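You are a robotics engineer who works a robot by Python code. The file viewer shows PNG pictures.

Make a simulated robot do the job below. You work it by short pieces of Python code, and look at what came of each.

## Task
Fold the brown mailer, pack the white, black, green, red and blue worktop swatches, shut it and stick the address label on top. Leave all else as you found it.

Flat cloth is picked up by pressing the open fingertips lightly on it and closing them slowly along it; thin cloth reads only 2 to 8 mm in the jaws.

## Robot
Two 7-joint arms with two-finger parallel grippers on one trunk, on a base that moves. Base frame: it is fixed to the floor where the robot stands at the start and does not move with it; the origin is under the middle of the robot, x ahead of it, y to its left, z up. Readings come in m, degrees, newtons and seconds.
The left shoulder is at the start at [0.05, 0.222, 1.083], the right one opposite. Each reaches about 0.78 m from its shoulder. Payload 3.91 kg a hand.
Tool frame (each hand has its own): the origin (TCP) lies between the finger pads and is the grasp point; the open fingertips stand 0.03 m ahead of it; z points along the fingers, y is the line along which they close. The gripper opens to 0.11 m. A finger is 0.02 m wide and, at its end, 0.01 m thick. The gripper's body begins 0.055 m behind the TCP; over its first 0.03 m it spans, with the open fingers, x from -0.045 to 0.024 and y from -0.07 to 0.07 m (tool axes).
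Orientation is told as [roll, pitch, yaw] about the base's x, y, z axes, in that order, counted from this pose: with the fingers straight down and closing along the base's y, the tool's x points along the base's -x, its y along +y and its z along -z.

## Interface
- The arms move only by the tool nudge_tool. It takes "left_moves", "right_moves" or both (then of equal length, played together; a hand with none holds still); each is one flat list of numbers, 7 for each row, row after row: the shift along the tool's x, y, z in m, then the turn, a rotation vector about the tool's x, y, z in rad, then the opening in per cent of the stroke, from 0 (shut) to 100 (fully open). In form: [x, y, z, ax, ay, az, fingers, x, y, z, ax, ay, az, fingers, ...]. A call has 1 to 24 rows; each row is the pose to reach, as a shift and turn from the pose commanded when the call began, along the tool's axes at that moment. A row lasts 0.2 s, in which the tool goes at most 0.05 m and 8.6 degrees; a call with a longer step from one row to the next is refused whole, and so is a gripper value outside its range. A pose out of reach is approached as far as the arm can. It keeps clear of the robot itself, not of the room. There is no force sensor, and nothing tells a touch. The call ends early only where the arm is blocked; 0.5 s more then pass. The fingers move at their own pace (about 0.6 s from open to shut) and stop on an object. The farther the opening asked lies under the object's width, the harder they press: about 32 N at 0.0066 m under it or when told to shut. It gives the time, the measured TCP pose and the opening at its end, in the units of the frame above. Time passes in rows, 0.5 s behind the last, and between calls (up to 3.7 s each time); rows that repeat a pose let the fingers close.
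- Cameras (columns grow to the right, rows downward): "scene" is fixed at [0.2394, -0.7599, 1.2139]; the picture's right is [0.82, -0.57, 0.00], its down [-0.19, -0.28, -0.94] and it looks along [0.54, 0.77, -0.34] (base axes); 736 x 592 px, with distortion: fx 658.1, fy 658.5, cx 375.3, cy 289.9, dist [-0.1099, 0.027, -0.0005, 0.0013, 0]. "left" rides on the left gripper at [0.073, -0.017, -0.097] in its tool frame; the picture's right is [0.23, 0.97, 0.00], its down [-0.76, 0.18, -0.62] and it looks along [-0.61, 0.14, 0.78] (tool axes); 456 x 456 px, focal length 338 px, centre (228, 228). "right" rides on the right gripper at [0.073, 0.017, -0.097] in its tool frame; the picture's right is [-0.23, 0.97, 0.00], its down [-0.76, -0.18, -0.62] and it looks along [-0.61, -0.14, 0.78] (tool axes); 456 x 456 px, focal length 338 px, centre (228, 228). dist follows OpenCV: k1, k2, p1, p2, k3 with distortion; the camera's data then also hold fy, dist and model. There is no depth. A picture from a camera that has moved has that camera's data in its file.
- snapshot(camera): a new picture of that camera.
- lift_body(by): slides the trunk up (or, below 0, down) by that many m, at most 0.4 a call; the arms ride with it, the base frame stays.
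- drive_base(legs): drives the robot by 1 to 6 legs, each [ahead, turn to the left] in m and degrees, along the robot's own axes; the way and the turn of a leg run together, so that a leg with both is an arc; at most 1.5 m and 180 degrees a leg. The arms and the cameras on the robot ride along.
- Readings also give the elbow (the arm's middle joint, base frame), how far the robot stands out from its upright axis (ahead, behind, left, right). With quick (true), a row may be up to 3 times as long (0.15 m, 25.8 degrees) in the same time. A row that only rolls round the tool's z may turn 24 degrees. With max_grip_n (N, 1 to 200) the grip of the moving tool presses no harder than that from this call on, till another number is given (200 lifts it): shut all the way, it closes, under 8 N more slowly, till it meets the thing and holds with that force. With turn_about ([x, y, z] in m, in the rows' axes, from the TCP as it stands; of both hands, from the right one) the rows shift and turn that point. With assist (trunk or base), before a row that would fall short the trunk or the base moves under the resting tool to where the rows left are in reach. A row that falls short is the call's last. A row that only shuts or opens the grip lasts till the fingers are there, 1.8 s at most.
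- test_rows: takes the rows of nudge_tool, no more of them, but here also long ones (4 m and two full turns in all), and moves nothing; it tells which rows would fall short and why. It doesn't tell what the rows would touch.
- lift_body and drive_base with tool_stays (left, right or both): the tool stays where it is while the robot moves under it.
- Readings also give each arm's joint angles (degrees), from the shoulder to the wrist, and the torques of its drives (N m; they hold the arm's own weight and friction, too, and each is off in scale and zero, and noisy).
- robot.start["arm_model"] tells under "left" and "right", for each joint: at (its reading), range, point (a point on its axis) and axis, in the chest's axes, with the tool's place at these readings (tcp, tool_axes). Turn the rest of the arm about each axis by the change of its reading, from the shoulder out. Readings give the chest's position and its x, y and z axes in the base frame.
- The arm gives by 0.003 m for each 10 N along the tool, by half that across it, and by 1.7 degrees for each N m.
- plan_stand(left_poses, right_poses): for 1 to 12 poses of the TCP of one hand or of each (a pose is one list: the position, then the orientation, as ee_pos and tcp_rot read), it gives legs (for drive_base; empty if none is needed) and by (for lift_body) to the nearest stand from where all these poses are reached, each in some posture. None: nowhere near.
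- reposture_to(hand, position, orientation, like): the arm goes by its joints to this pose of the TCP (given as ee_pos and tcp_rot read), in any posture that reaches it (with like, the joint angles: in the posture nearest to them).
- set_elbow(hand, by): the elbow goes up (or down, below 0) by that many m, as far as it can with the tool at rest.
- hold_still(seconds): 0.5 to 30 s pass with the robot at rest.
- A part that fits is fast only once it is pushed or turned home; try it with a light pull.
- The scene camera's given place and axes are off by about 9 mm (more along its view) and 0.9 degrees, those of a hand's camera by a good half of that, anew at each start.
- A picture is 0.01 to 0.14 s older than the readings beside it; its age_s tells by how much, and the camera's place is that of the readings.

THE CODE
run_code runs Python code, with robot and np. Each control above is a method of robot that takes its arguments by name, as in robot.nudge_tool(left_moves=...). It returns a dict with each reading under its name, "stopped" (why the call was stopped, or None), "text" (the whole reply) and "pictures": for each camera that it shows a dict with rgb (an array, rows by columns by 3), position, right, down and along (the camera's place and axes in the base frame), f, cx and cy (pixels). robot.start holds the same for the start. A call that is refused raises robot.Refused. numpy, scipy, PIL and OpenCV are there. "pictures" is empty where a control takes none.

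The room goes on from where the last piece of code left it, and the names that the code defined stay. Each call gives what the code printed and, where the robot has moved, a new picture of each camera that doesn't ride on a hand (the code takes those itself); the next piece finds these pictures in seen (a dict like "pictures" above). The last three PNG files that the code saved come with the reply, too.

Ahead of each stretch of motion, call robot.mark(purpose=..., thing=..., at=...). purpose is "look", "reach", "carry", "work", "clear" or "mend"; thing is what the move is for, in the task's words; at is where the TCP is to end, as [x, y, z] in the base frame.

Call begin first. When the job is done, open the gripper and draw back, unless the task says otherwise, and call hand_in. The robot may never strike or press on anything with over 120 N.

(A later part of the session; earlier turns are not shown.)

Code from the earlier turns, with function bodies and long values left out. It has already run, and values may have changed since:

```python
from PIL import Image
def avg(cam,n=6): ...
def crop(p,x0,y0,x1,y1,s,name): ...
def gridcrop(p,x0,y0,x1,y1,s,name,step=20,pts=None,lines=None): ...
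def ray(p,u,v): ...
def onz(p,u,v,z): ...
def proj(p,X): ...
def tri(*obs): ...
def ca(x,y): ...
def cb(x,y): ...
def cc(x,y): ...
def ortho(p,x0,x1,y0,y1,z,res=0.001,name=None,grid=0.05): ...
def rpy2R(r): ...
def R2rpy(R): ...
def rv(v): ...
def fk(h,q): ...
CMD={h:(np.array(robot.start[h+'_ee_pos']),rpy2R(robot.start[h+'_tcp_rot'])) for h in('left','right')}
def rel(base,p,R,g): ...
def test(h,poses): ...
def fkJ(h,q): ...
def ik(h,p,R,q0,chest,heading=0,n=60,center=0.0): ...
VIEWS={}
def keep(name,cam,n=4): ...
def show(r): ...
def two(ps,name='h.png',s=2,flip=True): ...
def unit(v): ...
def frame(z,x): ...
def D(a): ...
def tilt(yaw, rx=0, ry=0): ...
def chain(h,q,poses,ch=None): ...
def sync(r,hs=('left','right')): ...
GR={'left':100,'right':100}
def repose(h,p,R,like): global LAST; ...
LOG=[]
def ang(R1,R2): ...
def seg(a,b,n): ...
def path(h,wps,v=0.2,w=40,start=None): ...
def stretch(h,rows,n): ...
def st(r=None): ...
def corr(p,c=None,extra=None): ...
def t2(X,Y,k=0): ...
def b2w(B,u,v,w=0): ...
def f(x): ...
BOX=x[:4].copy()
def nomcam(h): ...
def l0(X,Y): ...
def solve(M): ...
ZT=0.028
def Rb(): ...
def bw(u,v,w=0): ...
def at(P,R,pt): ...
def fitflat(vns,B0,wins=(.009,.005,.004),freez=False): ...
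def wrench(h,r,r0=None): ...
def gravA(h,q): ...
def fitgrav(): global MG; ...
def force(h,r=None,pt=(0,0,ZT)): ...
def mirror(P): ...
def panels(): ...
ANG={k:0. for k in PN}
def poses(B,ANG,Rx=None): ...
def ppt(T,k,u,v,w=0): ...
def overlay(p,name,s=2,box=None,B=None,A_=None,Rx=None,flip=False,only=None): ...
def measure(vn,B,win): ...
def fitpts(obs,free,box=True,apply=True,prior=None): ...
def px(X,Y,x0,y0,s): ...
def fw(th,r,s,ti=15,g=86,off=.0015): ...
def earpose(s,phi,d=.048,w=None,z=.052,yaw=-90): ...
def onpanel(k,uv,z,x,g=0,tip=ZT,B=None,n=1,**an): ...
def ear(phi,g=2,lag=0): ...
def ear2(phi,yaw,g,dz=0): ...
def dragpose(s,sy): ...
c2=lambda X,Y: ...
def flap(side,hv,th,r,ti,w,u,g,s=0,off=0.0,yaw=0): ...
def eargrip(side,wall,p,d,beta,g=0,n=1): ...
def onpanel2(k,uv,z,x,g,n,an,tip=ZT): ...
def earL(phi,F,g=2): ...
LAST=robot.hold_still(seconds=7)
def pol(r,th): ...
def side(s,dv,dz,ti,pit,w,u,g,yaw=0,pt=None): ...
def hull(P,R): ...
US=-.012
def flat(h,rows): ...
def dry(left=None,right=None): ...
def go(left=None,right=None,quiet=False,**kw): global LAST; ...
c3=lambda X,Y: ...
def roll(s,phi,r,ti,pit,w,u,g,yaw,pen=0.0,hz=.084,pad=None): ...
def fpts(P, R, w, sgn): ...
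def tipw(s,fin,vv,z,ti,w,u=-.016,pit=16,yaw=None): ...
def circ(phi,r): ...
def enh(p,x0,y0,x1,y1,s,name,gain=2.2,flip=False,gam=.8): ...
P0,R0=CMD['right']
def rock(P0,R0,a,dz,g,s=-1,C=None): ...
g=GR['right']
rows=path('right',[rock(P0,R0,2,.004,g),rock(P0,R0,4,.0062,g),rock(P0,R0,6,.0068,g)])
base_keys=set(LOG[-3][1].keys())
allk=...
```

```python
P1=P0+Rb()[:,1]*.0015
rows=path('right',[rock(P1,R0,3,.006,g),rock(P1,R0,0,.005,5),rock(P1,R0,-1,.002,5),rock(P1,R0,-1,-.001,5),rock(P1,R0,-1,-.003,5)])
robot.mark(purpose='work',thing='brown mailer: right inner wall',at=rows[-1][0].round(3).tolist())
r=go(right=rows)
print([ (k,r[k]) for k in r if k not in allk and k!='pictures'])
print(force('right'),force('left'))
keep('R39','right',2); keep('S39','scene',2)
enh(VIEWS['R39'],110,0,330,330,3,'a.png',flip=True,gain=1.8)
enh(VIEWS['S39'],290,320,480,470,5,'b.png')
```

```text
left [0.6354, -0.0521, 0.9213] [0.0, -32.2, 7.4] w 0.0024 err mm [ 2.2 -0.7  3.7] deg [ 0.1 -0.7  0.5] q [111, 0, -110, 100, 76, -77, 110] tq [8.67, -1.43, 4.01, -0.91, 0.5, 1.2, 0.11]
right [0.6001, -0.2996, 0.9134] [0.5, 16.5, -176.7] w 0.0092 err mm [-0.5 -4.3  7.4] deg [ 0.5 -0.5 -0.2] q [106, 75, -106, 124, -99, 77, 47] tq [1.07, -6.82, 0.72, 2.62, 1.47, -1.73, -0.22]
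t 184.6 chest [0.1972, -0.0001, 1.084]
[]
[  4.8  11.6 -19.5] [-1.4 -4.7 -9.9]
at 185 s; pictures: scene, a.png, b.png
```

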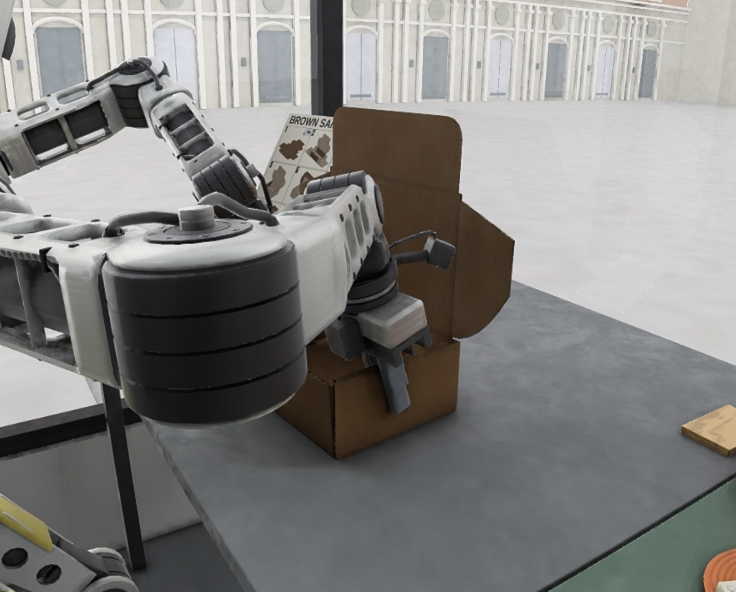

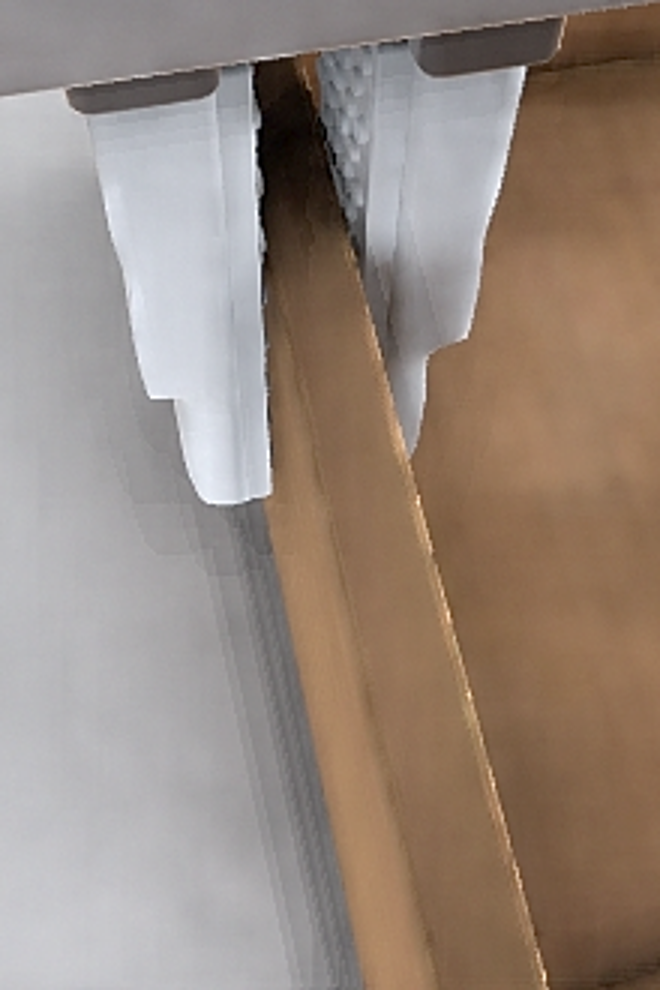

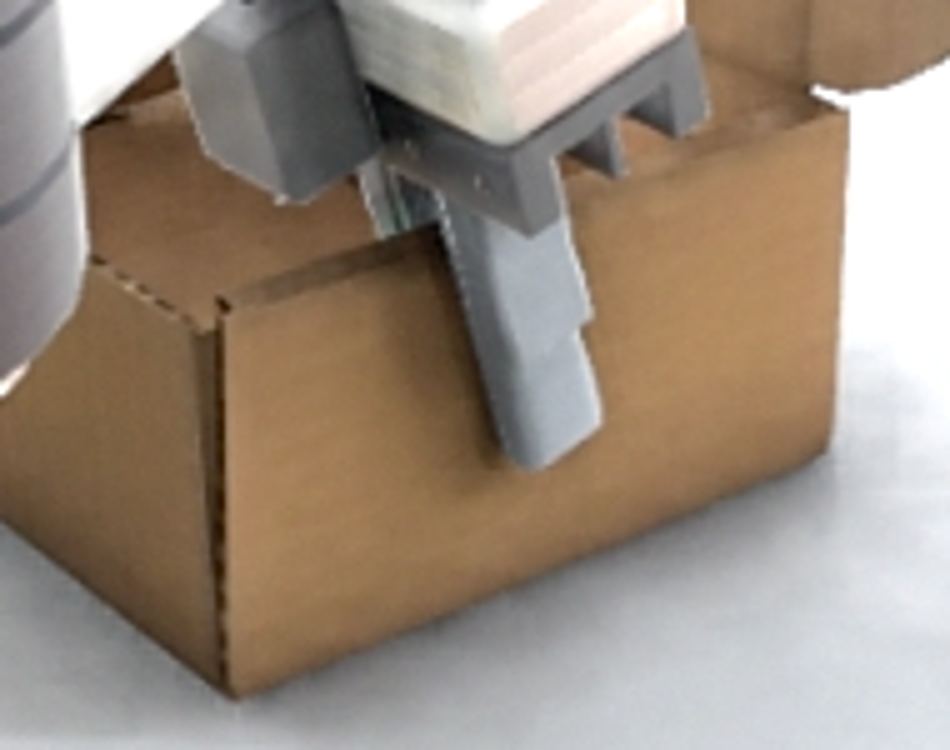

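```python
Pa=np.array(LAST['right_ee_pos']); vb=Rb()[:,1]
Pn=Pa+np.array([0,0,.001])
rows=path('right',[(Pn,R0,5,1),(Pn+vb*.001,R0,15,1),(Pn+vb*.008+[0,0,.002],R0,30,1),(Pn+vb*.016+[0,0,.004],R0,45,1),(Pn+vb*.024+[0,0,.006],R0,60,1),(Pn+vb*.031+[0,0,.008],R0,72,1)])
robot.mark(purpose='work',thing='brown mailer: right inner wall, check that the tabs hold',at=rows[-1][0].round(3).tolist())
r=go(right=rows)
print([ (k,r[k]) for k in r if k not in allk and k!='pictures'])
print(force('right'),force('left'))
keep('R40','right',4); keep('S40','scene',2)
enh(VIEWS['R40'],0,0,456,456,2,'a.png',flip=True,gain=1.8)
enh(VIEWS['S40'],290,320,480,470,5,'b.png')
```

```text
left [0.6354, -0.0521, 0.9213] [-0.1, -32.2, 7.3] w 0.0024 err mm [ 2.2 -0.7  3.7] deg [ 0.  -0.7  0.4] q [111, 0, -110, 100, 76, -77, 110] tq [8.76, -0.54, 3.38, -1.71, 0.39, 1.08, 0.11]
right [0.5976, -0.2689, 0.9227] [0.0, 15.8, -176.6] w 0.0794 err mm [-0.7 -0.2  0.3] deg [-0.   0.2  0. ] q [106, 70, -104, 126, -97, 78, 53] tq [7.44, -2.18, 5.45, -0.65, -0.1, -0.07, -0.13]
t 186.2 chest [0.198, 0.0, 1.0848]
[]
[ 0.5  0.1 -0.2] [  0.6  -4.1 -11.1]
at 186 s; pictures: scene, a.png, b.png
```

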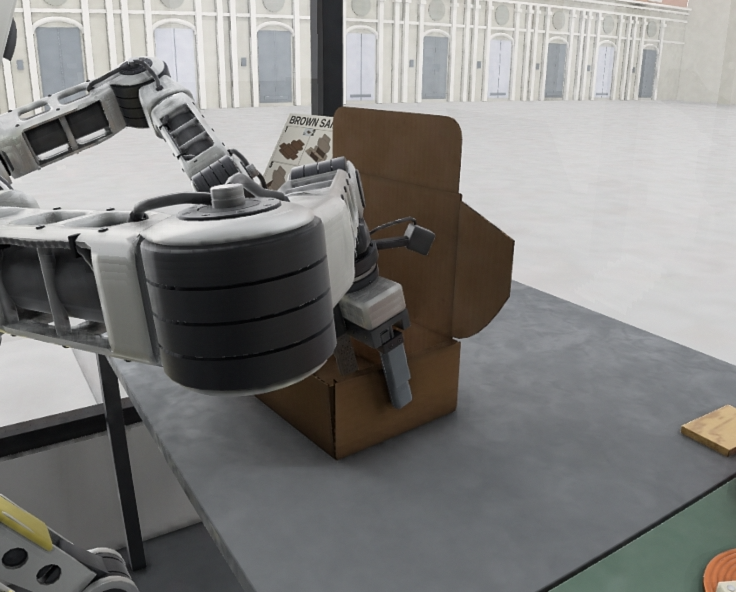

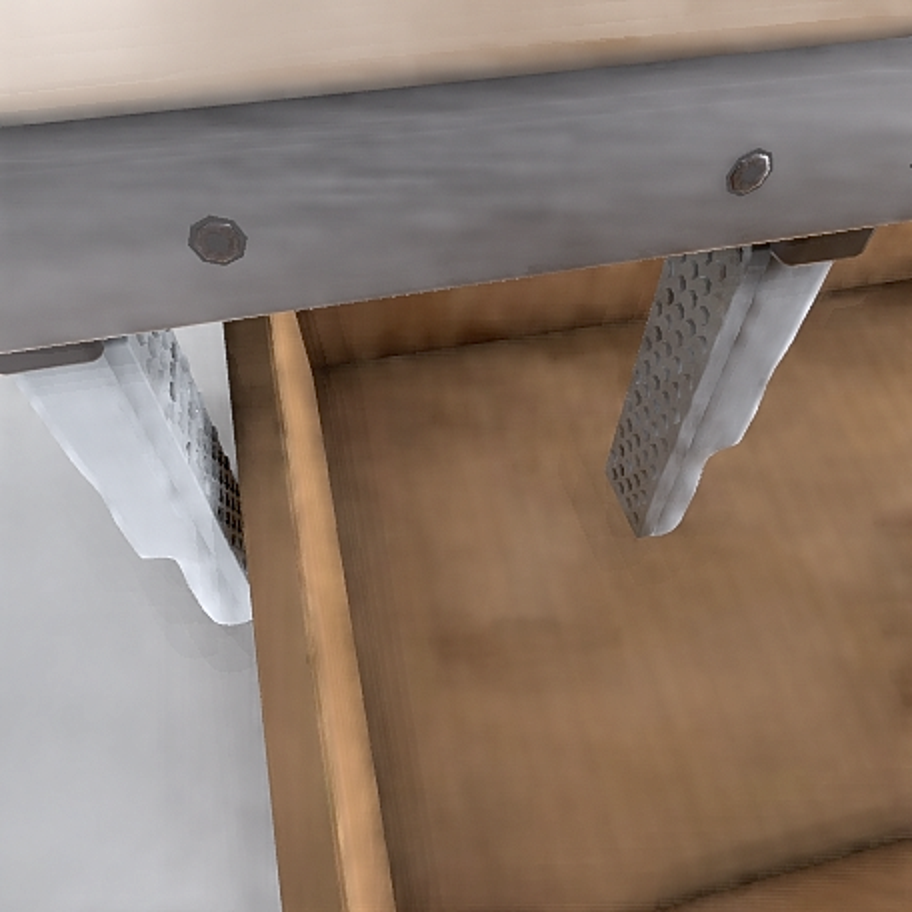

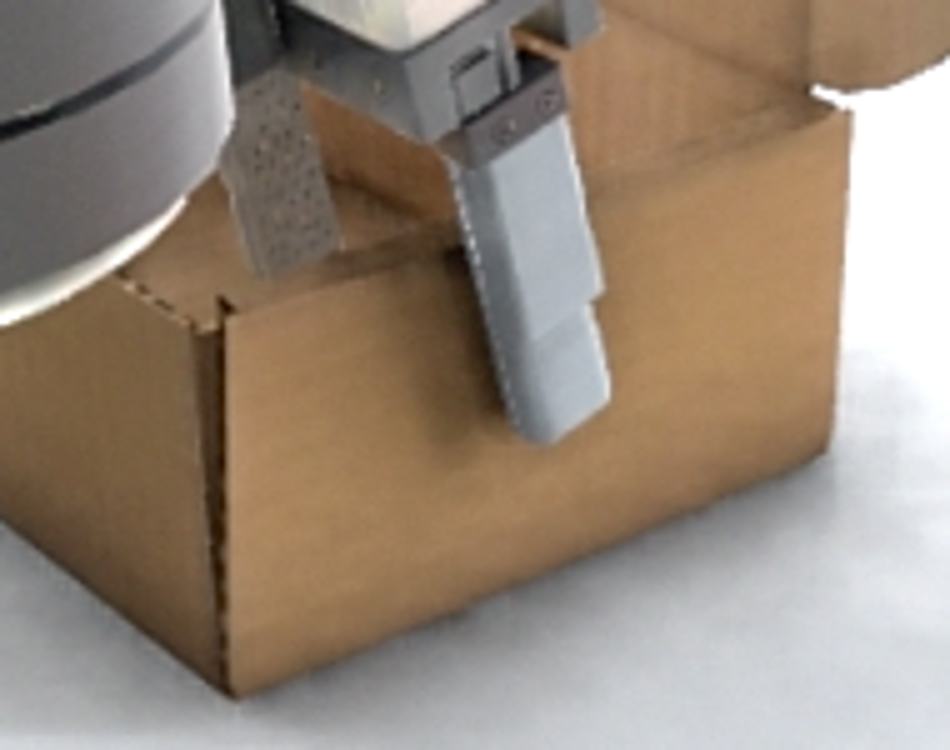

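```python
ANG.update(oR=90,sR=90,iR=90)
# look up how the right side's lift ran, to mirror it
Bold=np.array([0.6084,-0.1797,0.8545,0.0799]); 
Rbo=rv([0,0,Bold[3]])
for c,l in LOG[-13:-4]:
    P,R=c['right']; w=l['right_grip_width']
    tip=P+R@np.array([0,w/2,ZT]); q=(tip-np.array([Bold[0],Bold[1],.8515]))@Rbo
    dv=-q[1]-.1272
    print(l['time_s'],'w',w,'u %.4f dv %.4f z %.4f r %.4f th %.1f'%(q[0],dv,q[2],np.hypot(dv,q[2]),np.degrees(np.arctan2(q[2],dv))),l['right_tcp_rot'],((np.array(l['right_ee_pos'])-P)*1e3).round(1))
Pc=Pa.copy(); Pc[2]=.9134
Rh=rv(Rb()[:,0]*D(-1))@R0
rr=path('right',[(Pc+vb*.020+[0,0,.007],R0,55,1),(Pc+vb*.008+[0,0,.003],R0,35,1),(Pc,R0,20,1),(Pc,Rh,0,1),(Pc,Rh,0,1),(Pc+[0,0,-.004]+vb*.001,Rh,0,1)])
PL,RL=CMD['left']
pre=side(1,.1752,.035,2.5,0,.1102,US,100)
up=PL+np.array([0,0,.004])-RL[:,2]*.06
ll=path('left',[(PL+[0,0,.004],None,0,1),(None,None,20,1),(up,None,40,2),(bw(-.01,.19,.125),side(1,0,0,2,-0,0,0,0)[1]@rv([0,0,0]),80),(pre[0]+[0,0,.03],pre[1],100),pre[:3]],v=.2,w=40)
ll=[(PL,RL,GR['left'])]*4+ll
print(len(rr),len(ll),pre[0]); dry(left=ll,right=rr)
for P,R,g in ll[4:]:
    a=fpts(P,R,g*.001102,-1); print(a[np.argmin(a[:,2])].round(3),round(g),end=' | ')
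```

```text
154.7 w 0.0023 u 0.1051 dv -0.0088 z 0.0371 r 0.0381 th 103.3 [-0.3, -35.1, 7.1] [ 0.5 -1.6  3.5]
155.5 w 0.0023 u 0.1051 dv -0.0088 z 0.0371 r 0.0381 th 103.3 [-0.2, -35.2, 6.9] [ 0.4 -1.6  3.5]
158.0 w 0.1099 u 0.0159 dv 0.0641 z 0.0795 r 0.1021 th 51.1 [2.6, 0.0, 6.7] [ 0.5  1.1 -0.5]
162.8 w 0.1099 u 0.0061 dv 0.1771 z -0.0004 r 0.1771 th -0.1 [-2.5, 0.6, -172.5] [-0.9  0.2  1.6]
167.9 w 0.0984 u 0.0059 dv 0.1713 z -0.0001 r 0.1713 th -0.0 [-1.9, 0.3, -172.9] [-0.2 -1.5  0.6]
170.3 w 0.0892 u 0.0037 dv 0.1273 z 0.0802 r 0.1504 th 32.2 [-35.7, 10.0, 180.0] [ 0.3 -0.3  0.8]
172.3 w 0.088 u -0.0040 dv 0.0026 z 0.1100 r 0.1101 th 88.6 [-9.3, 16.2, -176.8] [-2.4  1.7 -1.3]
174.5 w 0.0881 u -0.0080 dv -0.0658 z 0.0743 r 0.0992 th 131.6 [0.4, 16.3, -175.0] [-0.4 -0.6  0.7]
179.7 w 0.0679 u -0.0097 dv 0.0056 z 0.0665 r 0.0667 th 85.2 [-0.2, 16.5, -176.7] [-1.1 -0.4  1.4]
6 15 [0.5814 0.0741 0.9169]
dry 15 rows: every row is in reach
[0.039 0.121 0.041] 0 | [0.039 0.11  0.041] 20 | [0.024 0.103 0.067] 30 | [0.009 0.097 0.092] 40 | [0.002 0.109 0.094] 50 | [-0.005  0.121  0.095] 60 | [-0.012  0.133  0.098] 70 | [-0.     0.145  0.102] 80 | [-0.001  0.169  0.086] 90 | [-0.002  0.192  0.07 ] 100 | [-0.002  0.192  0.04 ] 100 |
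at 186 s; pictures: scene
```

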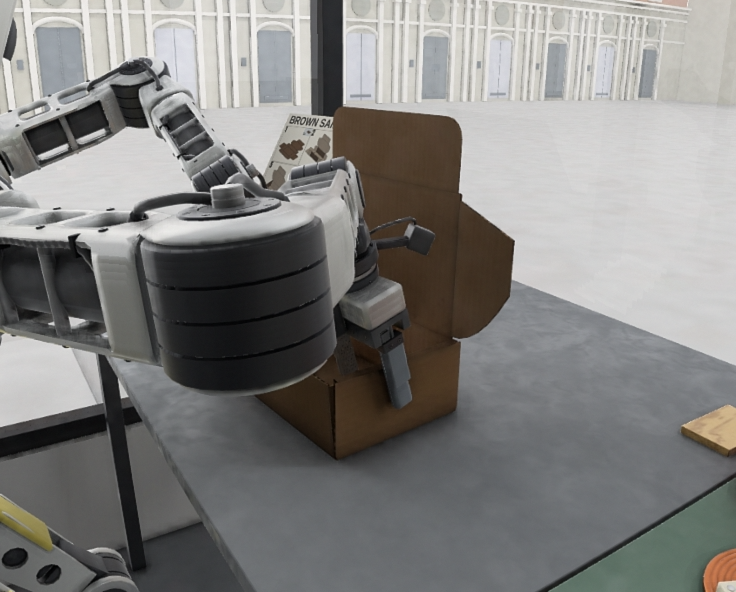

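```python
up=PL+np.array([0,0,.004])-RL[:,2]*.066
ll=path('left',[(PL+[0,0,.004],None,0,1),(None,None,20,1),(up,None,40,2),(bw(-.01,.19,.13),side(1,0,0,2,-0,0,0,0)[1],80),(pre[0]+[0,0,.035],pre[1],100),pre[:3]],v=.2,w=40)
ll=[(PL,RL,GR['left'])]*4+ll
robot.mark(purpose='reach',thing='brown mailer: left side wall (right hand holds the right wall)',at=pre[0].round(3).tolist())
go(left=ll,right=rr)
print(force('right'),force('left'))
keep('L41','left',4); keep('S41','scene',3); keep('R41','right',2)
overlay(VIEWS['L41'],'a.png',2,flip=True)
overlay(VIEWS['S41'],'b.png',2.5,(150,90,540,480))
two([VIEWS['L41'],VIEWS['R41']])
```

```text
left [0.5816, 0.0738, 0.9177] [-2.6, 0.0, 3.4] w 0.1093 err mm [ 0.2 -0.3  0.8] deg [-0.1 -0.   0. ] q [104, 31, -101, 112, 100, -80, 82] tq [12.73, -2.09, 5.5, -1.69, 0.13, 0.11, 0.22]
right [0.6011, -0.2995, 0.9148] [0.7, 16.2, -176.7] w 0.0091 err mm [ 1.1 -0.9  5.4] deg [ 0.3 -0.2 -0.2] q [105, 75, -104, 124, -99, 78, 47] tq [3.89, -2.54, 2.21, 0.38, 0.16, 0.02, -0.21]
t 189.8 chest [0.1979, 0.0, 1.0845]
[  1.6   1.1 -10.4] [-0.9 -0.4  1.2]
at 190 s; pictures: scene, a.png, b.png, h.png
```

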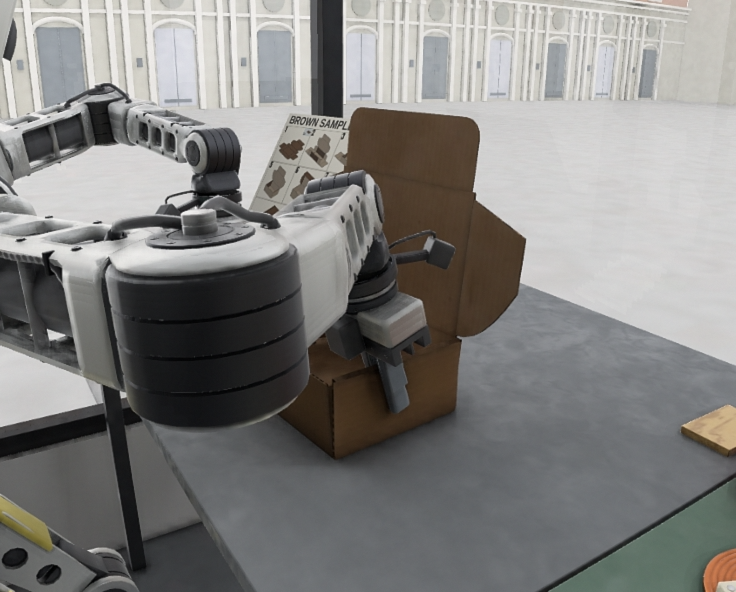

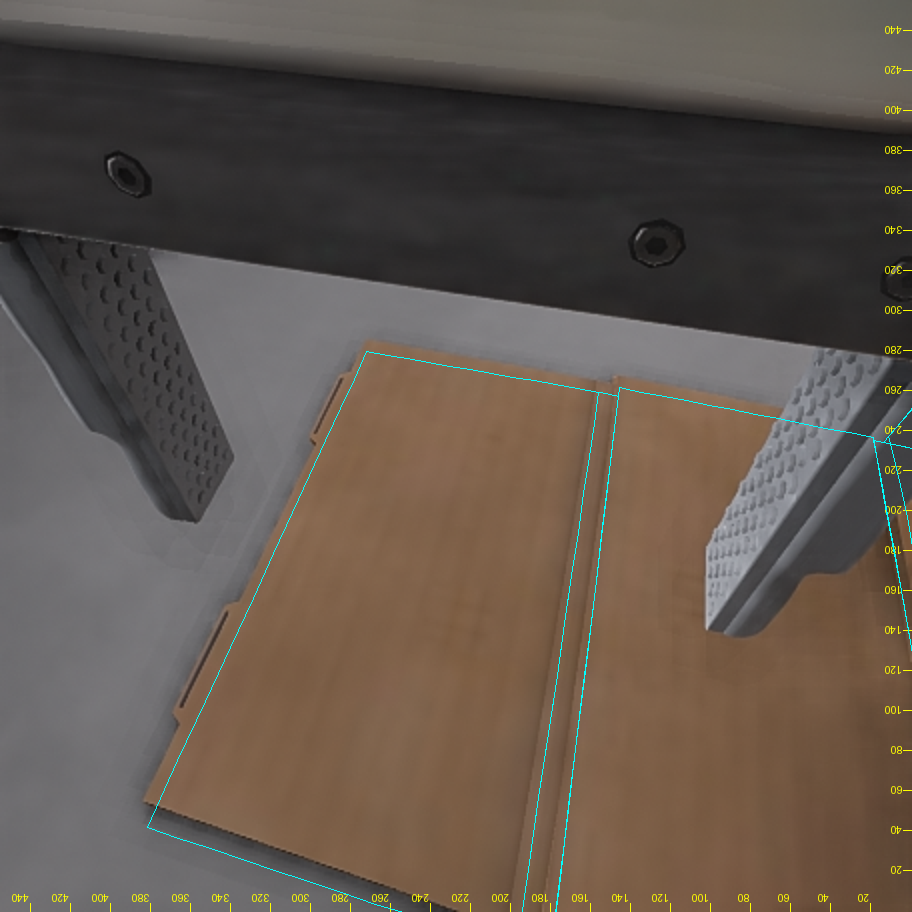

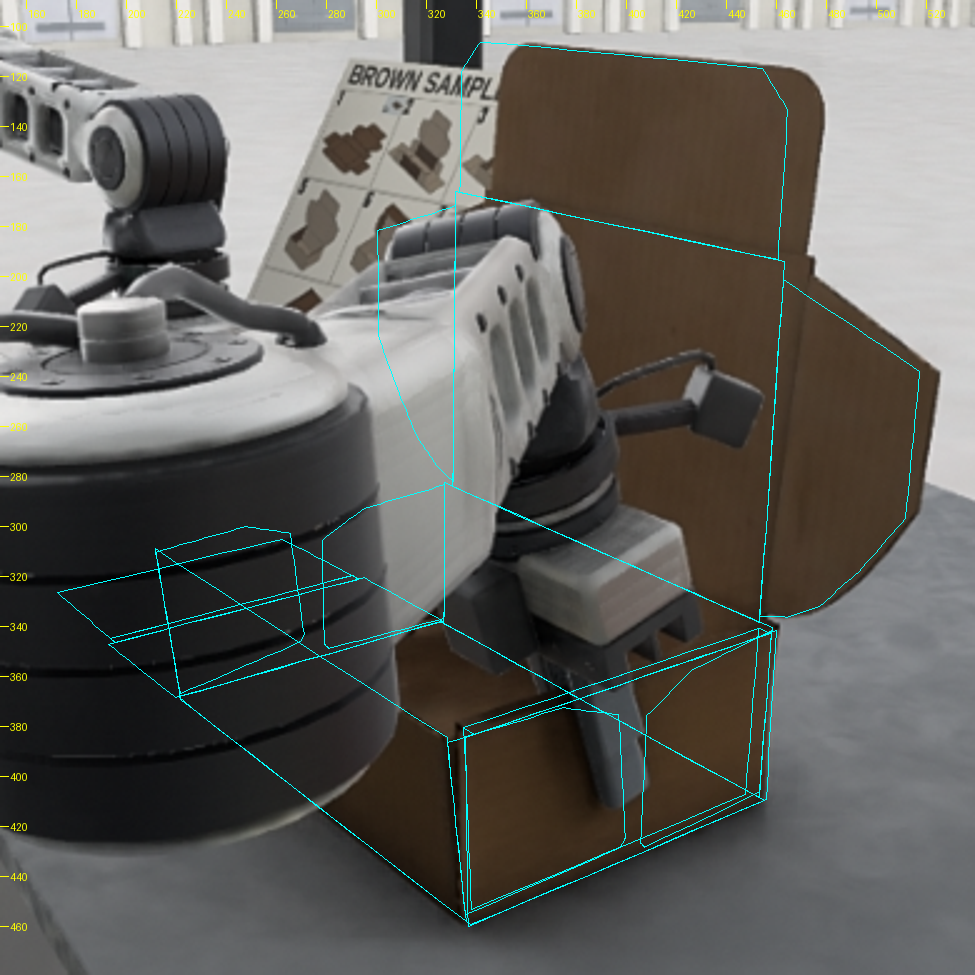

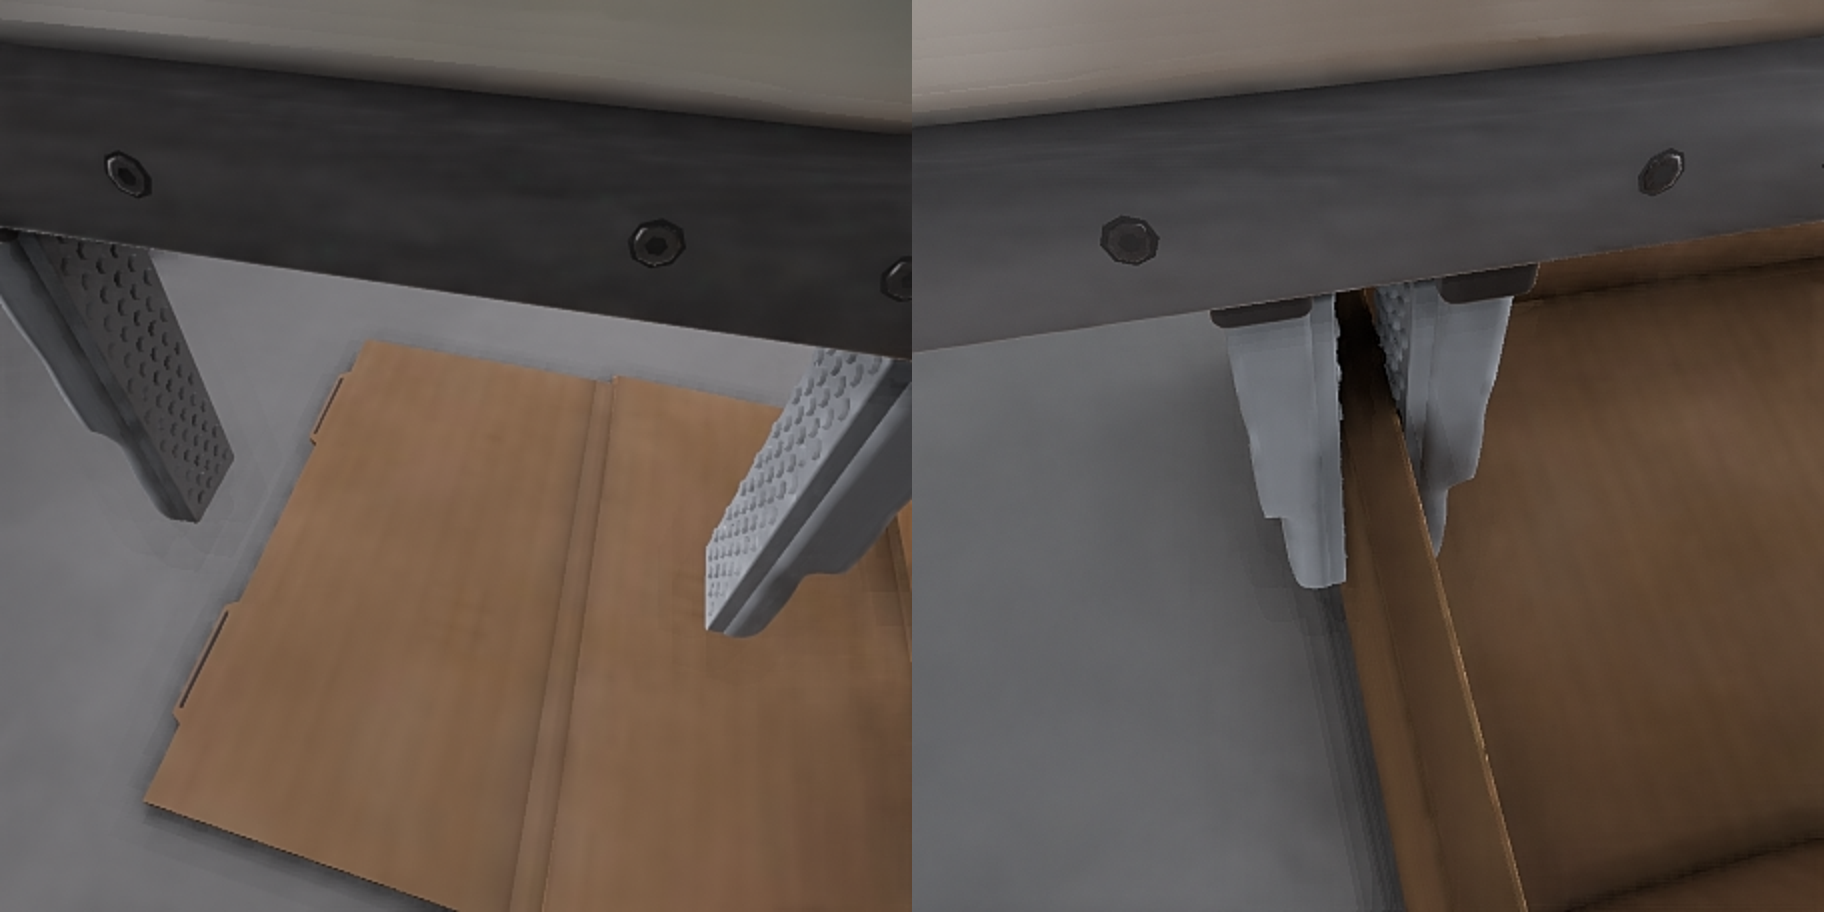

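```python
obs=[('L41','iL',(.0755,.2971,0),t2(365,340)),('L41','iL',(-.0755,.2971,0),t2(144,801)),('L41','oL',(.082,.2097,0),t2(615,376)),
('L41','iL',(.027,.2971,0),t2(317,444)),('L41','iL',(-.027,.2971,0),t2(241,601)),
('S41','base',(-.0807,-.1282,-.003),px(230,698,290,320,5)),('S41','base',(.0807,-.1282,-.003),px(832,452,290,320,5)),
('S41','dR',(.291,-.1903,0),px(940,375,150,90,2.5)),('S41','lid',(.3214,-.1162,0),px(814,258,150,90,2.5))]
fitpts(obs,['B','oL'],apply=False)
fitpts(obs,['B'],apply=True)
overlay(VIEWS['L41'],'a.png',2,flip=True)
q=corr(VIEWS['L41'])
for X,Y in[(317,444),(280,521),(241,601)]:
    P=onz(q,np.array(t2(X,Y)),.8545); print(((np.ravel(P)-bw(0,0))@Rb()).round(4))
print('right TCP in box',((np.array(LAST['right_ee_pos'])-bw(0,0))@Rb()).round(4))
```

```text
{'B': np.float64(84.8), 'oL': np.float64(0.2)} [ 0.6101 -0.1707  0.8545  0.051 ] yaw 2.92 res [-0.4 -0.1 -0.   0.5 -0.3 -0.9  0.7 -0.2  0.4  0.2  2.3  1.5 -0.5  1.4  0.8 -3.3 -0.8  0.1]
{'B': np.float64(84.7)} [ 0.6101 -0.1705  0.8545  0.05  ] yaw 2.87 res [-0.4 -0.6 -0.2  1.  -0.  -1.   0.7 -0.5  0.4  0.1  2.   1.4 -0.7  1.4  0.8 -3.3 -0.7  0.1]
Traceback (most recent call last):
  File "code71", line 10, in <module>
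    P=onz(q,np.array(t2(X,Y)),.8545); print(((np.ravel(P)-bw(0,0))@Rb()).round(4))
TypeError: onz() missing 1 required positional argument: 'z'
at 190 s; pictures: a.png
```

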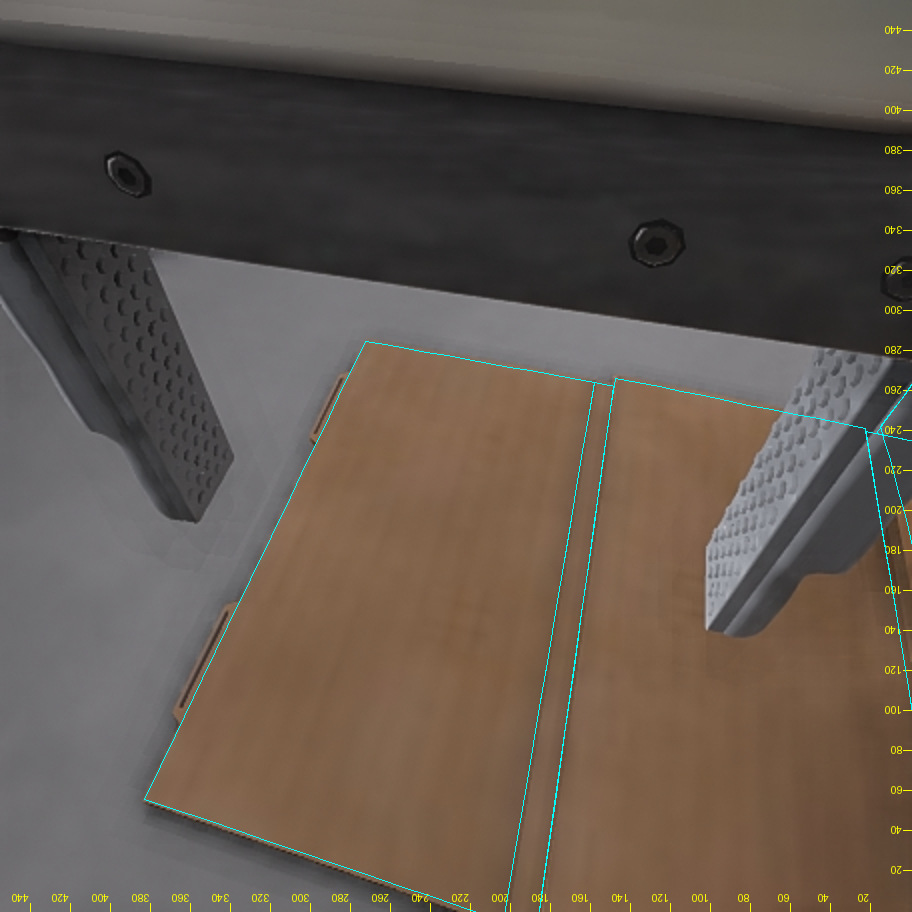

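```python
UL=-.003
ll=path('left',[side(1,.1757,.008,2.5,0,.1102,UL,100)[:3]+(2,),side(1,.1757,-.0012,2.5,0,.1102,UL,100)[:3]+(2,)])
robot.mark(purpose='reach',thing='brown mailer: left side wall',at=ll[-1][0].round(3).tolist())
go(left=ll); print(force('left'))
keep('L42','left',2); two([VIEWS['L42']])
```

```text
left [0.5962, 0.078, 0.882] [-2.5, -0.1, 3.1] w 0.1092 err mm [ 1.6 -0.1  1.3] deg [ 0.  -0.1  0.2] q [99, 31, -103, 109, 95, -77, 80] tq [10.93, -1.47, 4.01, -1.24, -0.08, 0.25, 0.28]
right [0.6011, -0.2995, 0.9148] [0.7, 16.2, -176.7] w 0.0091 err mm [ 1.1 -0.9  5.4] deg [ 0.3 -0.2 -0.2] q [105, 75, -104, 124, -99, 78, 47] tq [3.29, -2.94, 1.98, 0.29, 0.12, 0.13, -0.22]
t 190.9 chest [0.1977, -0.0001, 1.0846]
[ 0.2 -0.9 -5.2]
at 191 s; pictures: scene, h.png
```

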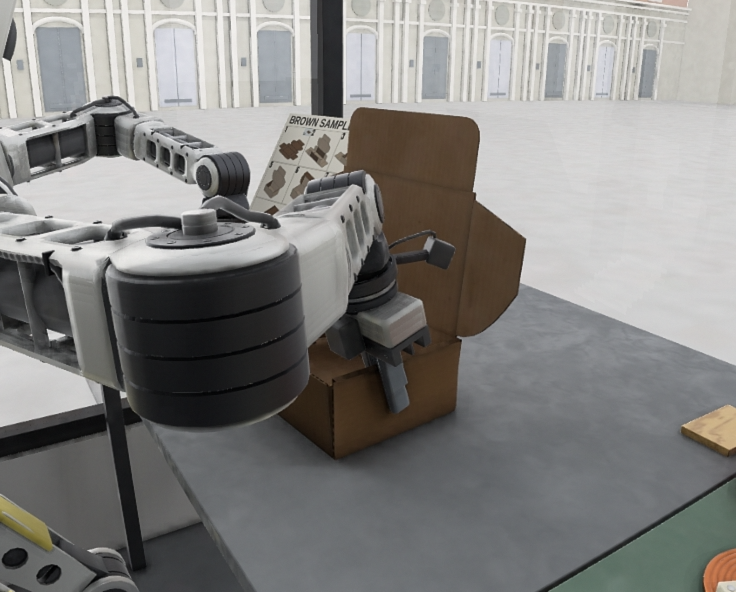

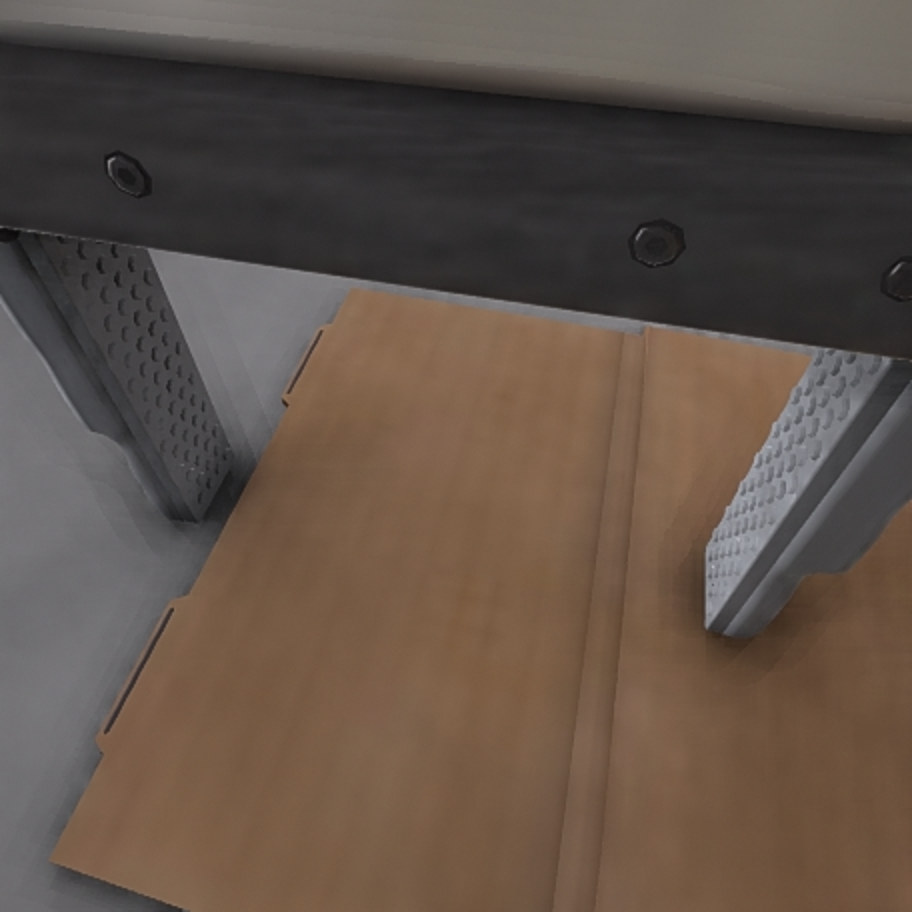

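```python
Pz,Rz=side(1,.1757,-.0007,2.5,0,.1102,UL,100)[:2]
robot.mark(purpose='work',thing='brown mailer: left side wall',at=Pz.round(3).tolist())
go(left=[(Pz,Rz,100),(Pz,Rz,80)],max_grip_n=2.8); print(force('left'))
keep('L43','left',2); two([VIEWS['L43']])
```

```text
left [0.595, 0.082, 0.8806] [-1.8, -0.3, 3.0] w 0.0894 err mm [ 0.4  3.9 -0.6] deg [ 0.7 -0.3  0.1] q [99, 31, -103, 109, 95, -78, 80] tq [11.52, -4.09, 5.61, -0.66, 0.21, 1.99, 0.27]
right [0.6011, -0.2995, 0.9148] [0.7, 16.2, -176.8] w 0.0091 err mm [ 1.1 -0.9  5.4] deg [ 0.3 -0.2 -0.3] q [105, 75, -104, 124, -99, 78, 47] tq [3.27, -2.42, 1.98, 0.74, 0.36, -0.19, -0.24]
t 192.8 chest [0.1977, 0.0005, 1.0845]
[ 0.6 -8.9 -5.5]
at 193 s; pictures: scene, h.png
```

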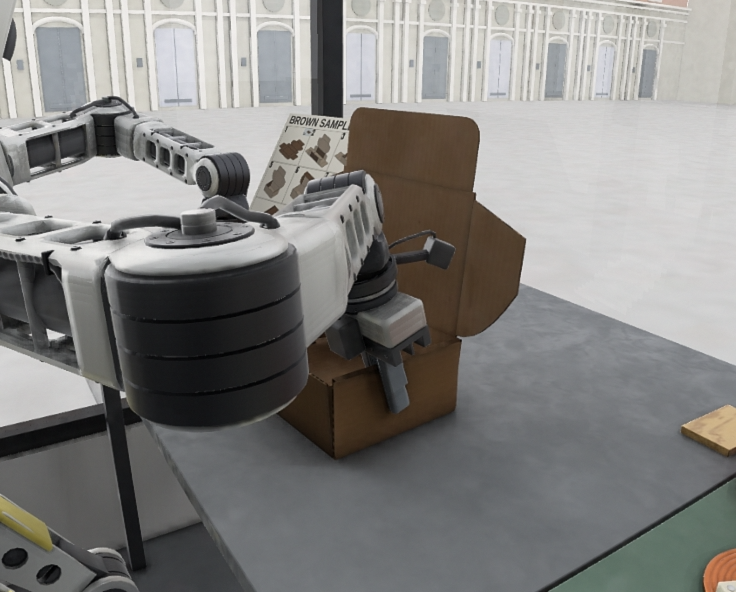

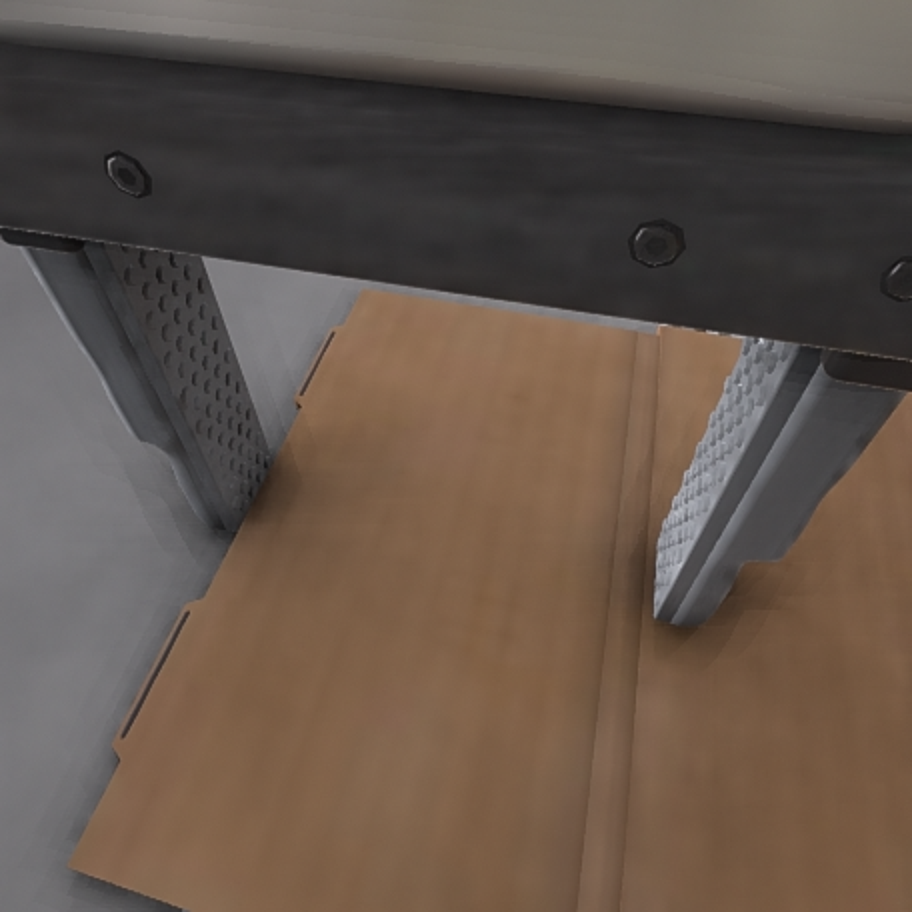

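```python
w=.0894; r0=.1635
rows=path('left',[side(1,*pol(r0-d,th),ti,0,w,UL,80) for th,d,ti in [(3,.001,7),(7,.0025,14),(12,.004,21),(18,.0065,28),(25,.011,33),(31,.017,35)]])
if 'short' not in dry(left=rows):
    robot.mark(purpose='work',thing='brown mailer: left side wall',at=rows[-1][0].round(3).tolist())
    go(left=rows); print(force('left'),force('right'))
    keep('L44','left',2); keep('S44','scene',1); keep('R44','right',1); two([VIEWS['L44'],VIEWS['R44']])
```

```text
dry 6 rows: every row is in reach
left [0.5966, 0.0615, 0.9737] [-34.3, 0.1, 2.9] w 0.0894 err mm [ 1.1  0.2 -1.8] deg [0.7 0.1 0. ] q [97, 47, -89, 115, 109, -62, 68] tq [10.63, -2.53, 5.41, -0.59, 0.48, 1.16, 0.26]
right [0.6001, -0.2991, 0.9145] [0.7, 16.2, -176.8] w 0.0091 err mm [ 0.1 -0.5  5.1] deg [ 0.3 -0.2 -0.3] q [105, 75, -104, 124, -99, 78, 47] tq [3.99, -3.79, 2.34, 1.16, 0.45, -0.5, -0.25]
t 194.3 chest [0.1978, -0.0001, 1.0844]
[-0.5 -4.7 -2.1] [  2.1   4.  -10.6]
at 194 s; pictures: scene, h.png
```

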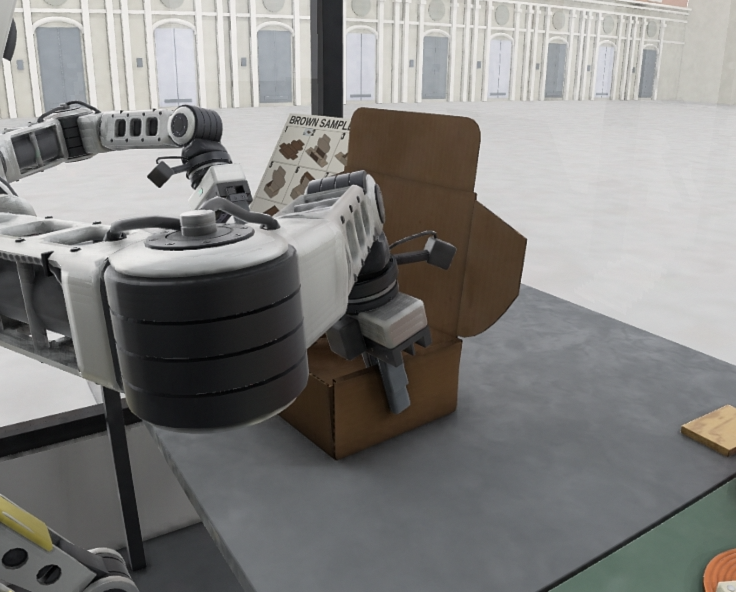

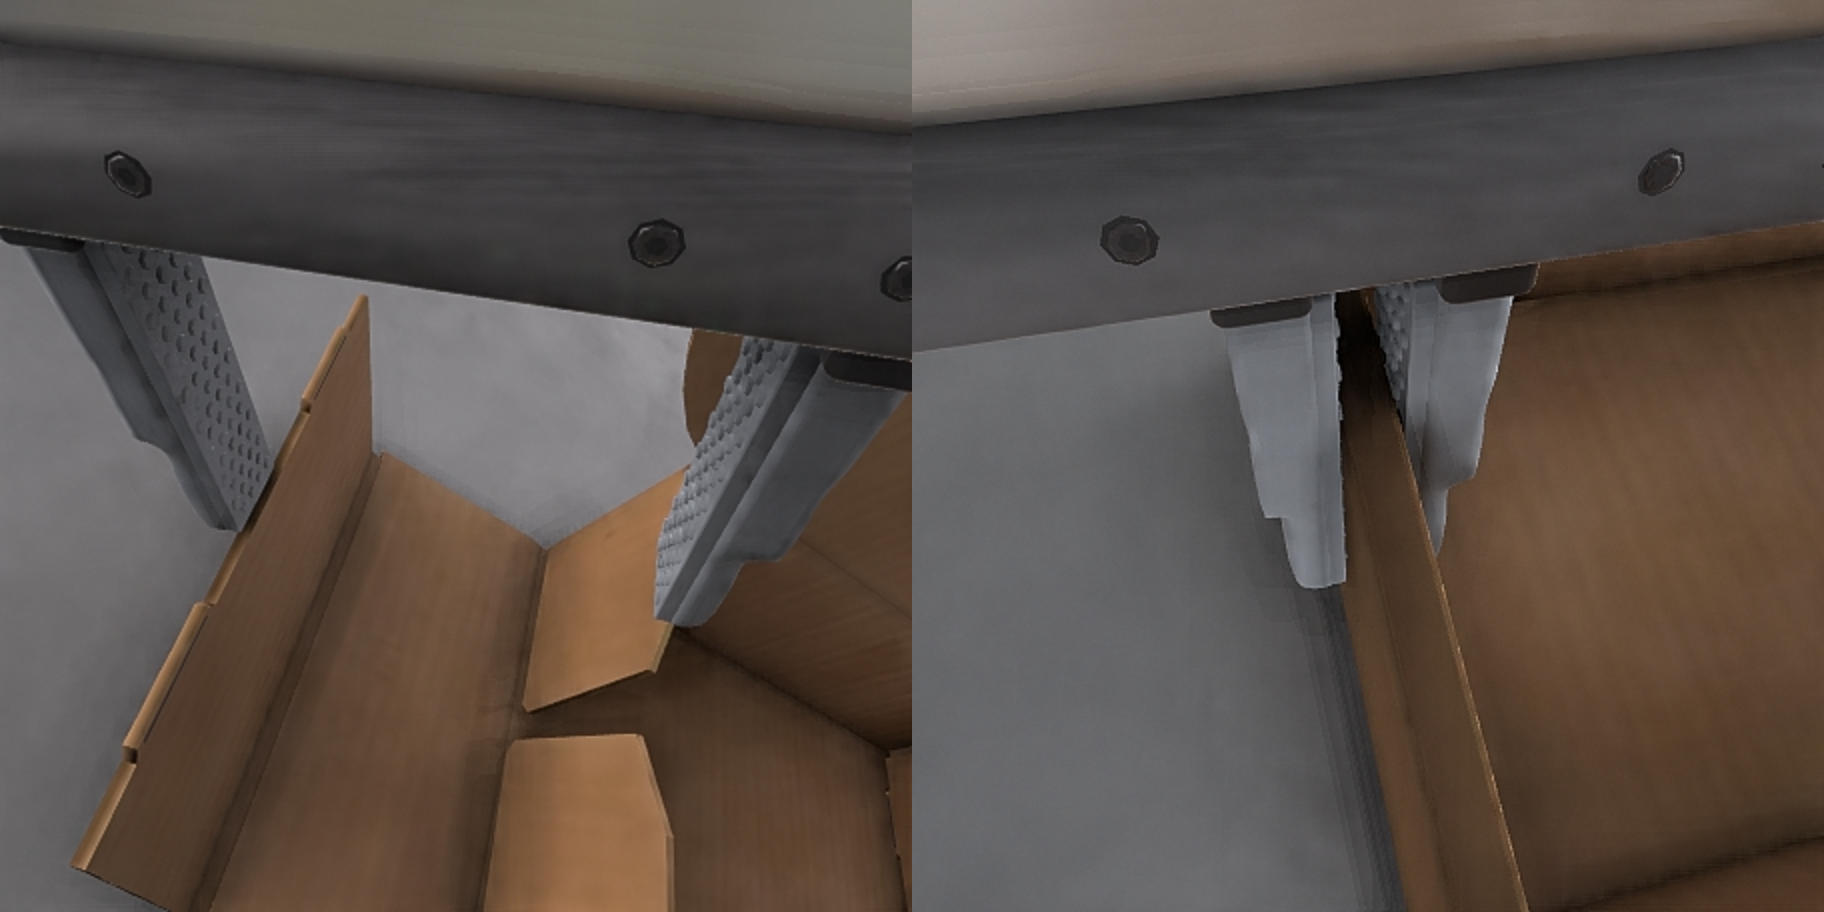

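```python
keep('L44','left',6)
obs=[('L44','iL',(.0755,.2971,0),t2(367,297)),('L44','iL',(-.0755,.2971,0),t2(88,869)),('L44','oL',(.082,.2097,0),t2(385,454)),('L44','oL',(.082,.1272,0),t2(543,548)),
('L44','iL',(.078,.2164,0),t2(373,455)),('L44','eBL',(.0837,.2,0),t2(526,712)),('L44','eFL',(-.0837,.2,0),t2(511,739))]
ANG.update(oL=5,sL=30,iL=30,eBL=85,eFL=85)
fitpts(obs,['oL','sL','iL','eBL','eFL'],box=False)
overlay(VIEWS['L44'],'a.png',2,flip=True)
enh(VIEWS['L44'],200,20,440,330,4,'b.png',flip=True,gain=1.5)
P,R=np.array(LAST['left_ee_pos']),rpy2R(LAST['left_tcp_rot'])
print(fpts(P,R,.0894,1).round(4)[:4]); T=poses(BOX,ANG); print(((ppt(T,'iL',0,.2971,0)-bw(0,0,-.003))@Rb()).round(4),((ppt(T,'iL',0,.2971,-.003)-bw(0,0,-.003))@Rb()).round(4))
```

```text
{'oL': np.float64(-4.8), 'sL': np.float64(76.0), 'iL': np.float64(-10.8), 'eBL': np.float64(89.5), 'eFL': np.float64(86.1)} [ 0.6101 -0.1705  0.8545  0.05  ] yaw 2.87 res [ 0.7 -0.1 -0.8  8.4  5.6  0.3  2.9  4.4 -0.3  1.6 -0.4  1.4 -0.4  2.2]
[[0.0078 0.2535 0.0739]
 [0.0077 0.2593 0.0699]
 [0.0077 0.2625 0.0702]
 [0.0077 0.2658 0.0728]]
[-0.      0.2515  0.0711] [-0.      0.2541  0.0696]
at 194 s; pictures: a.png, b.png
```

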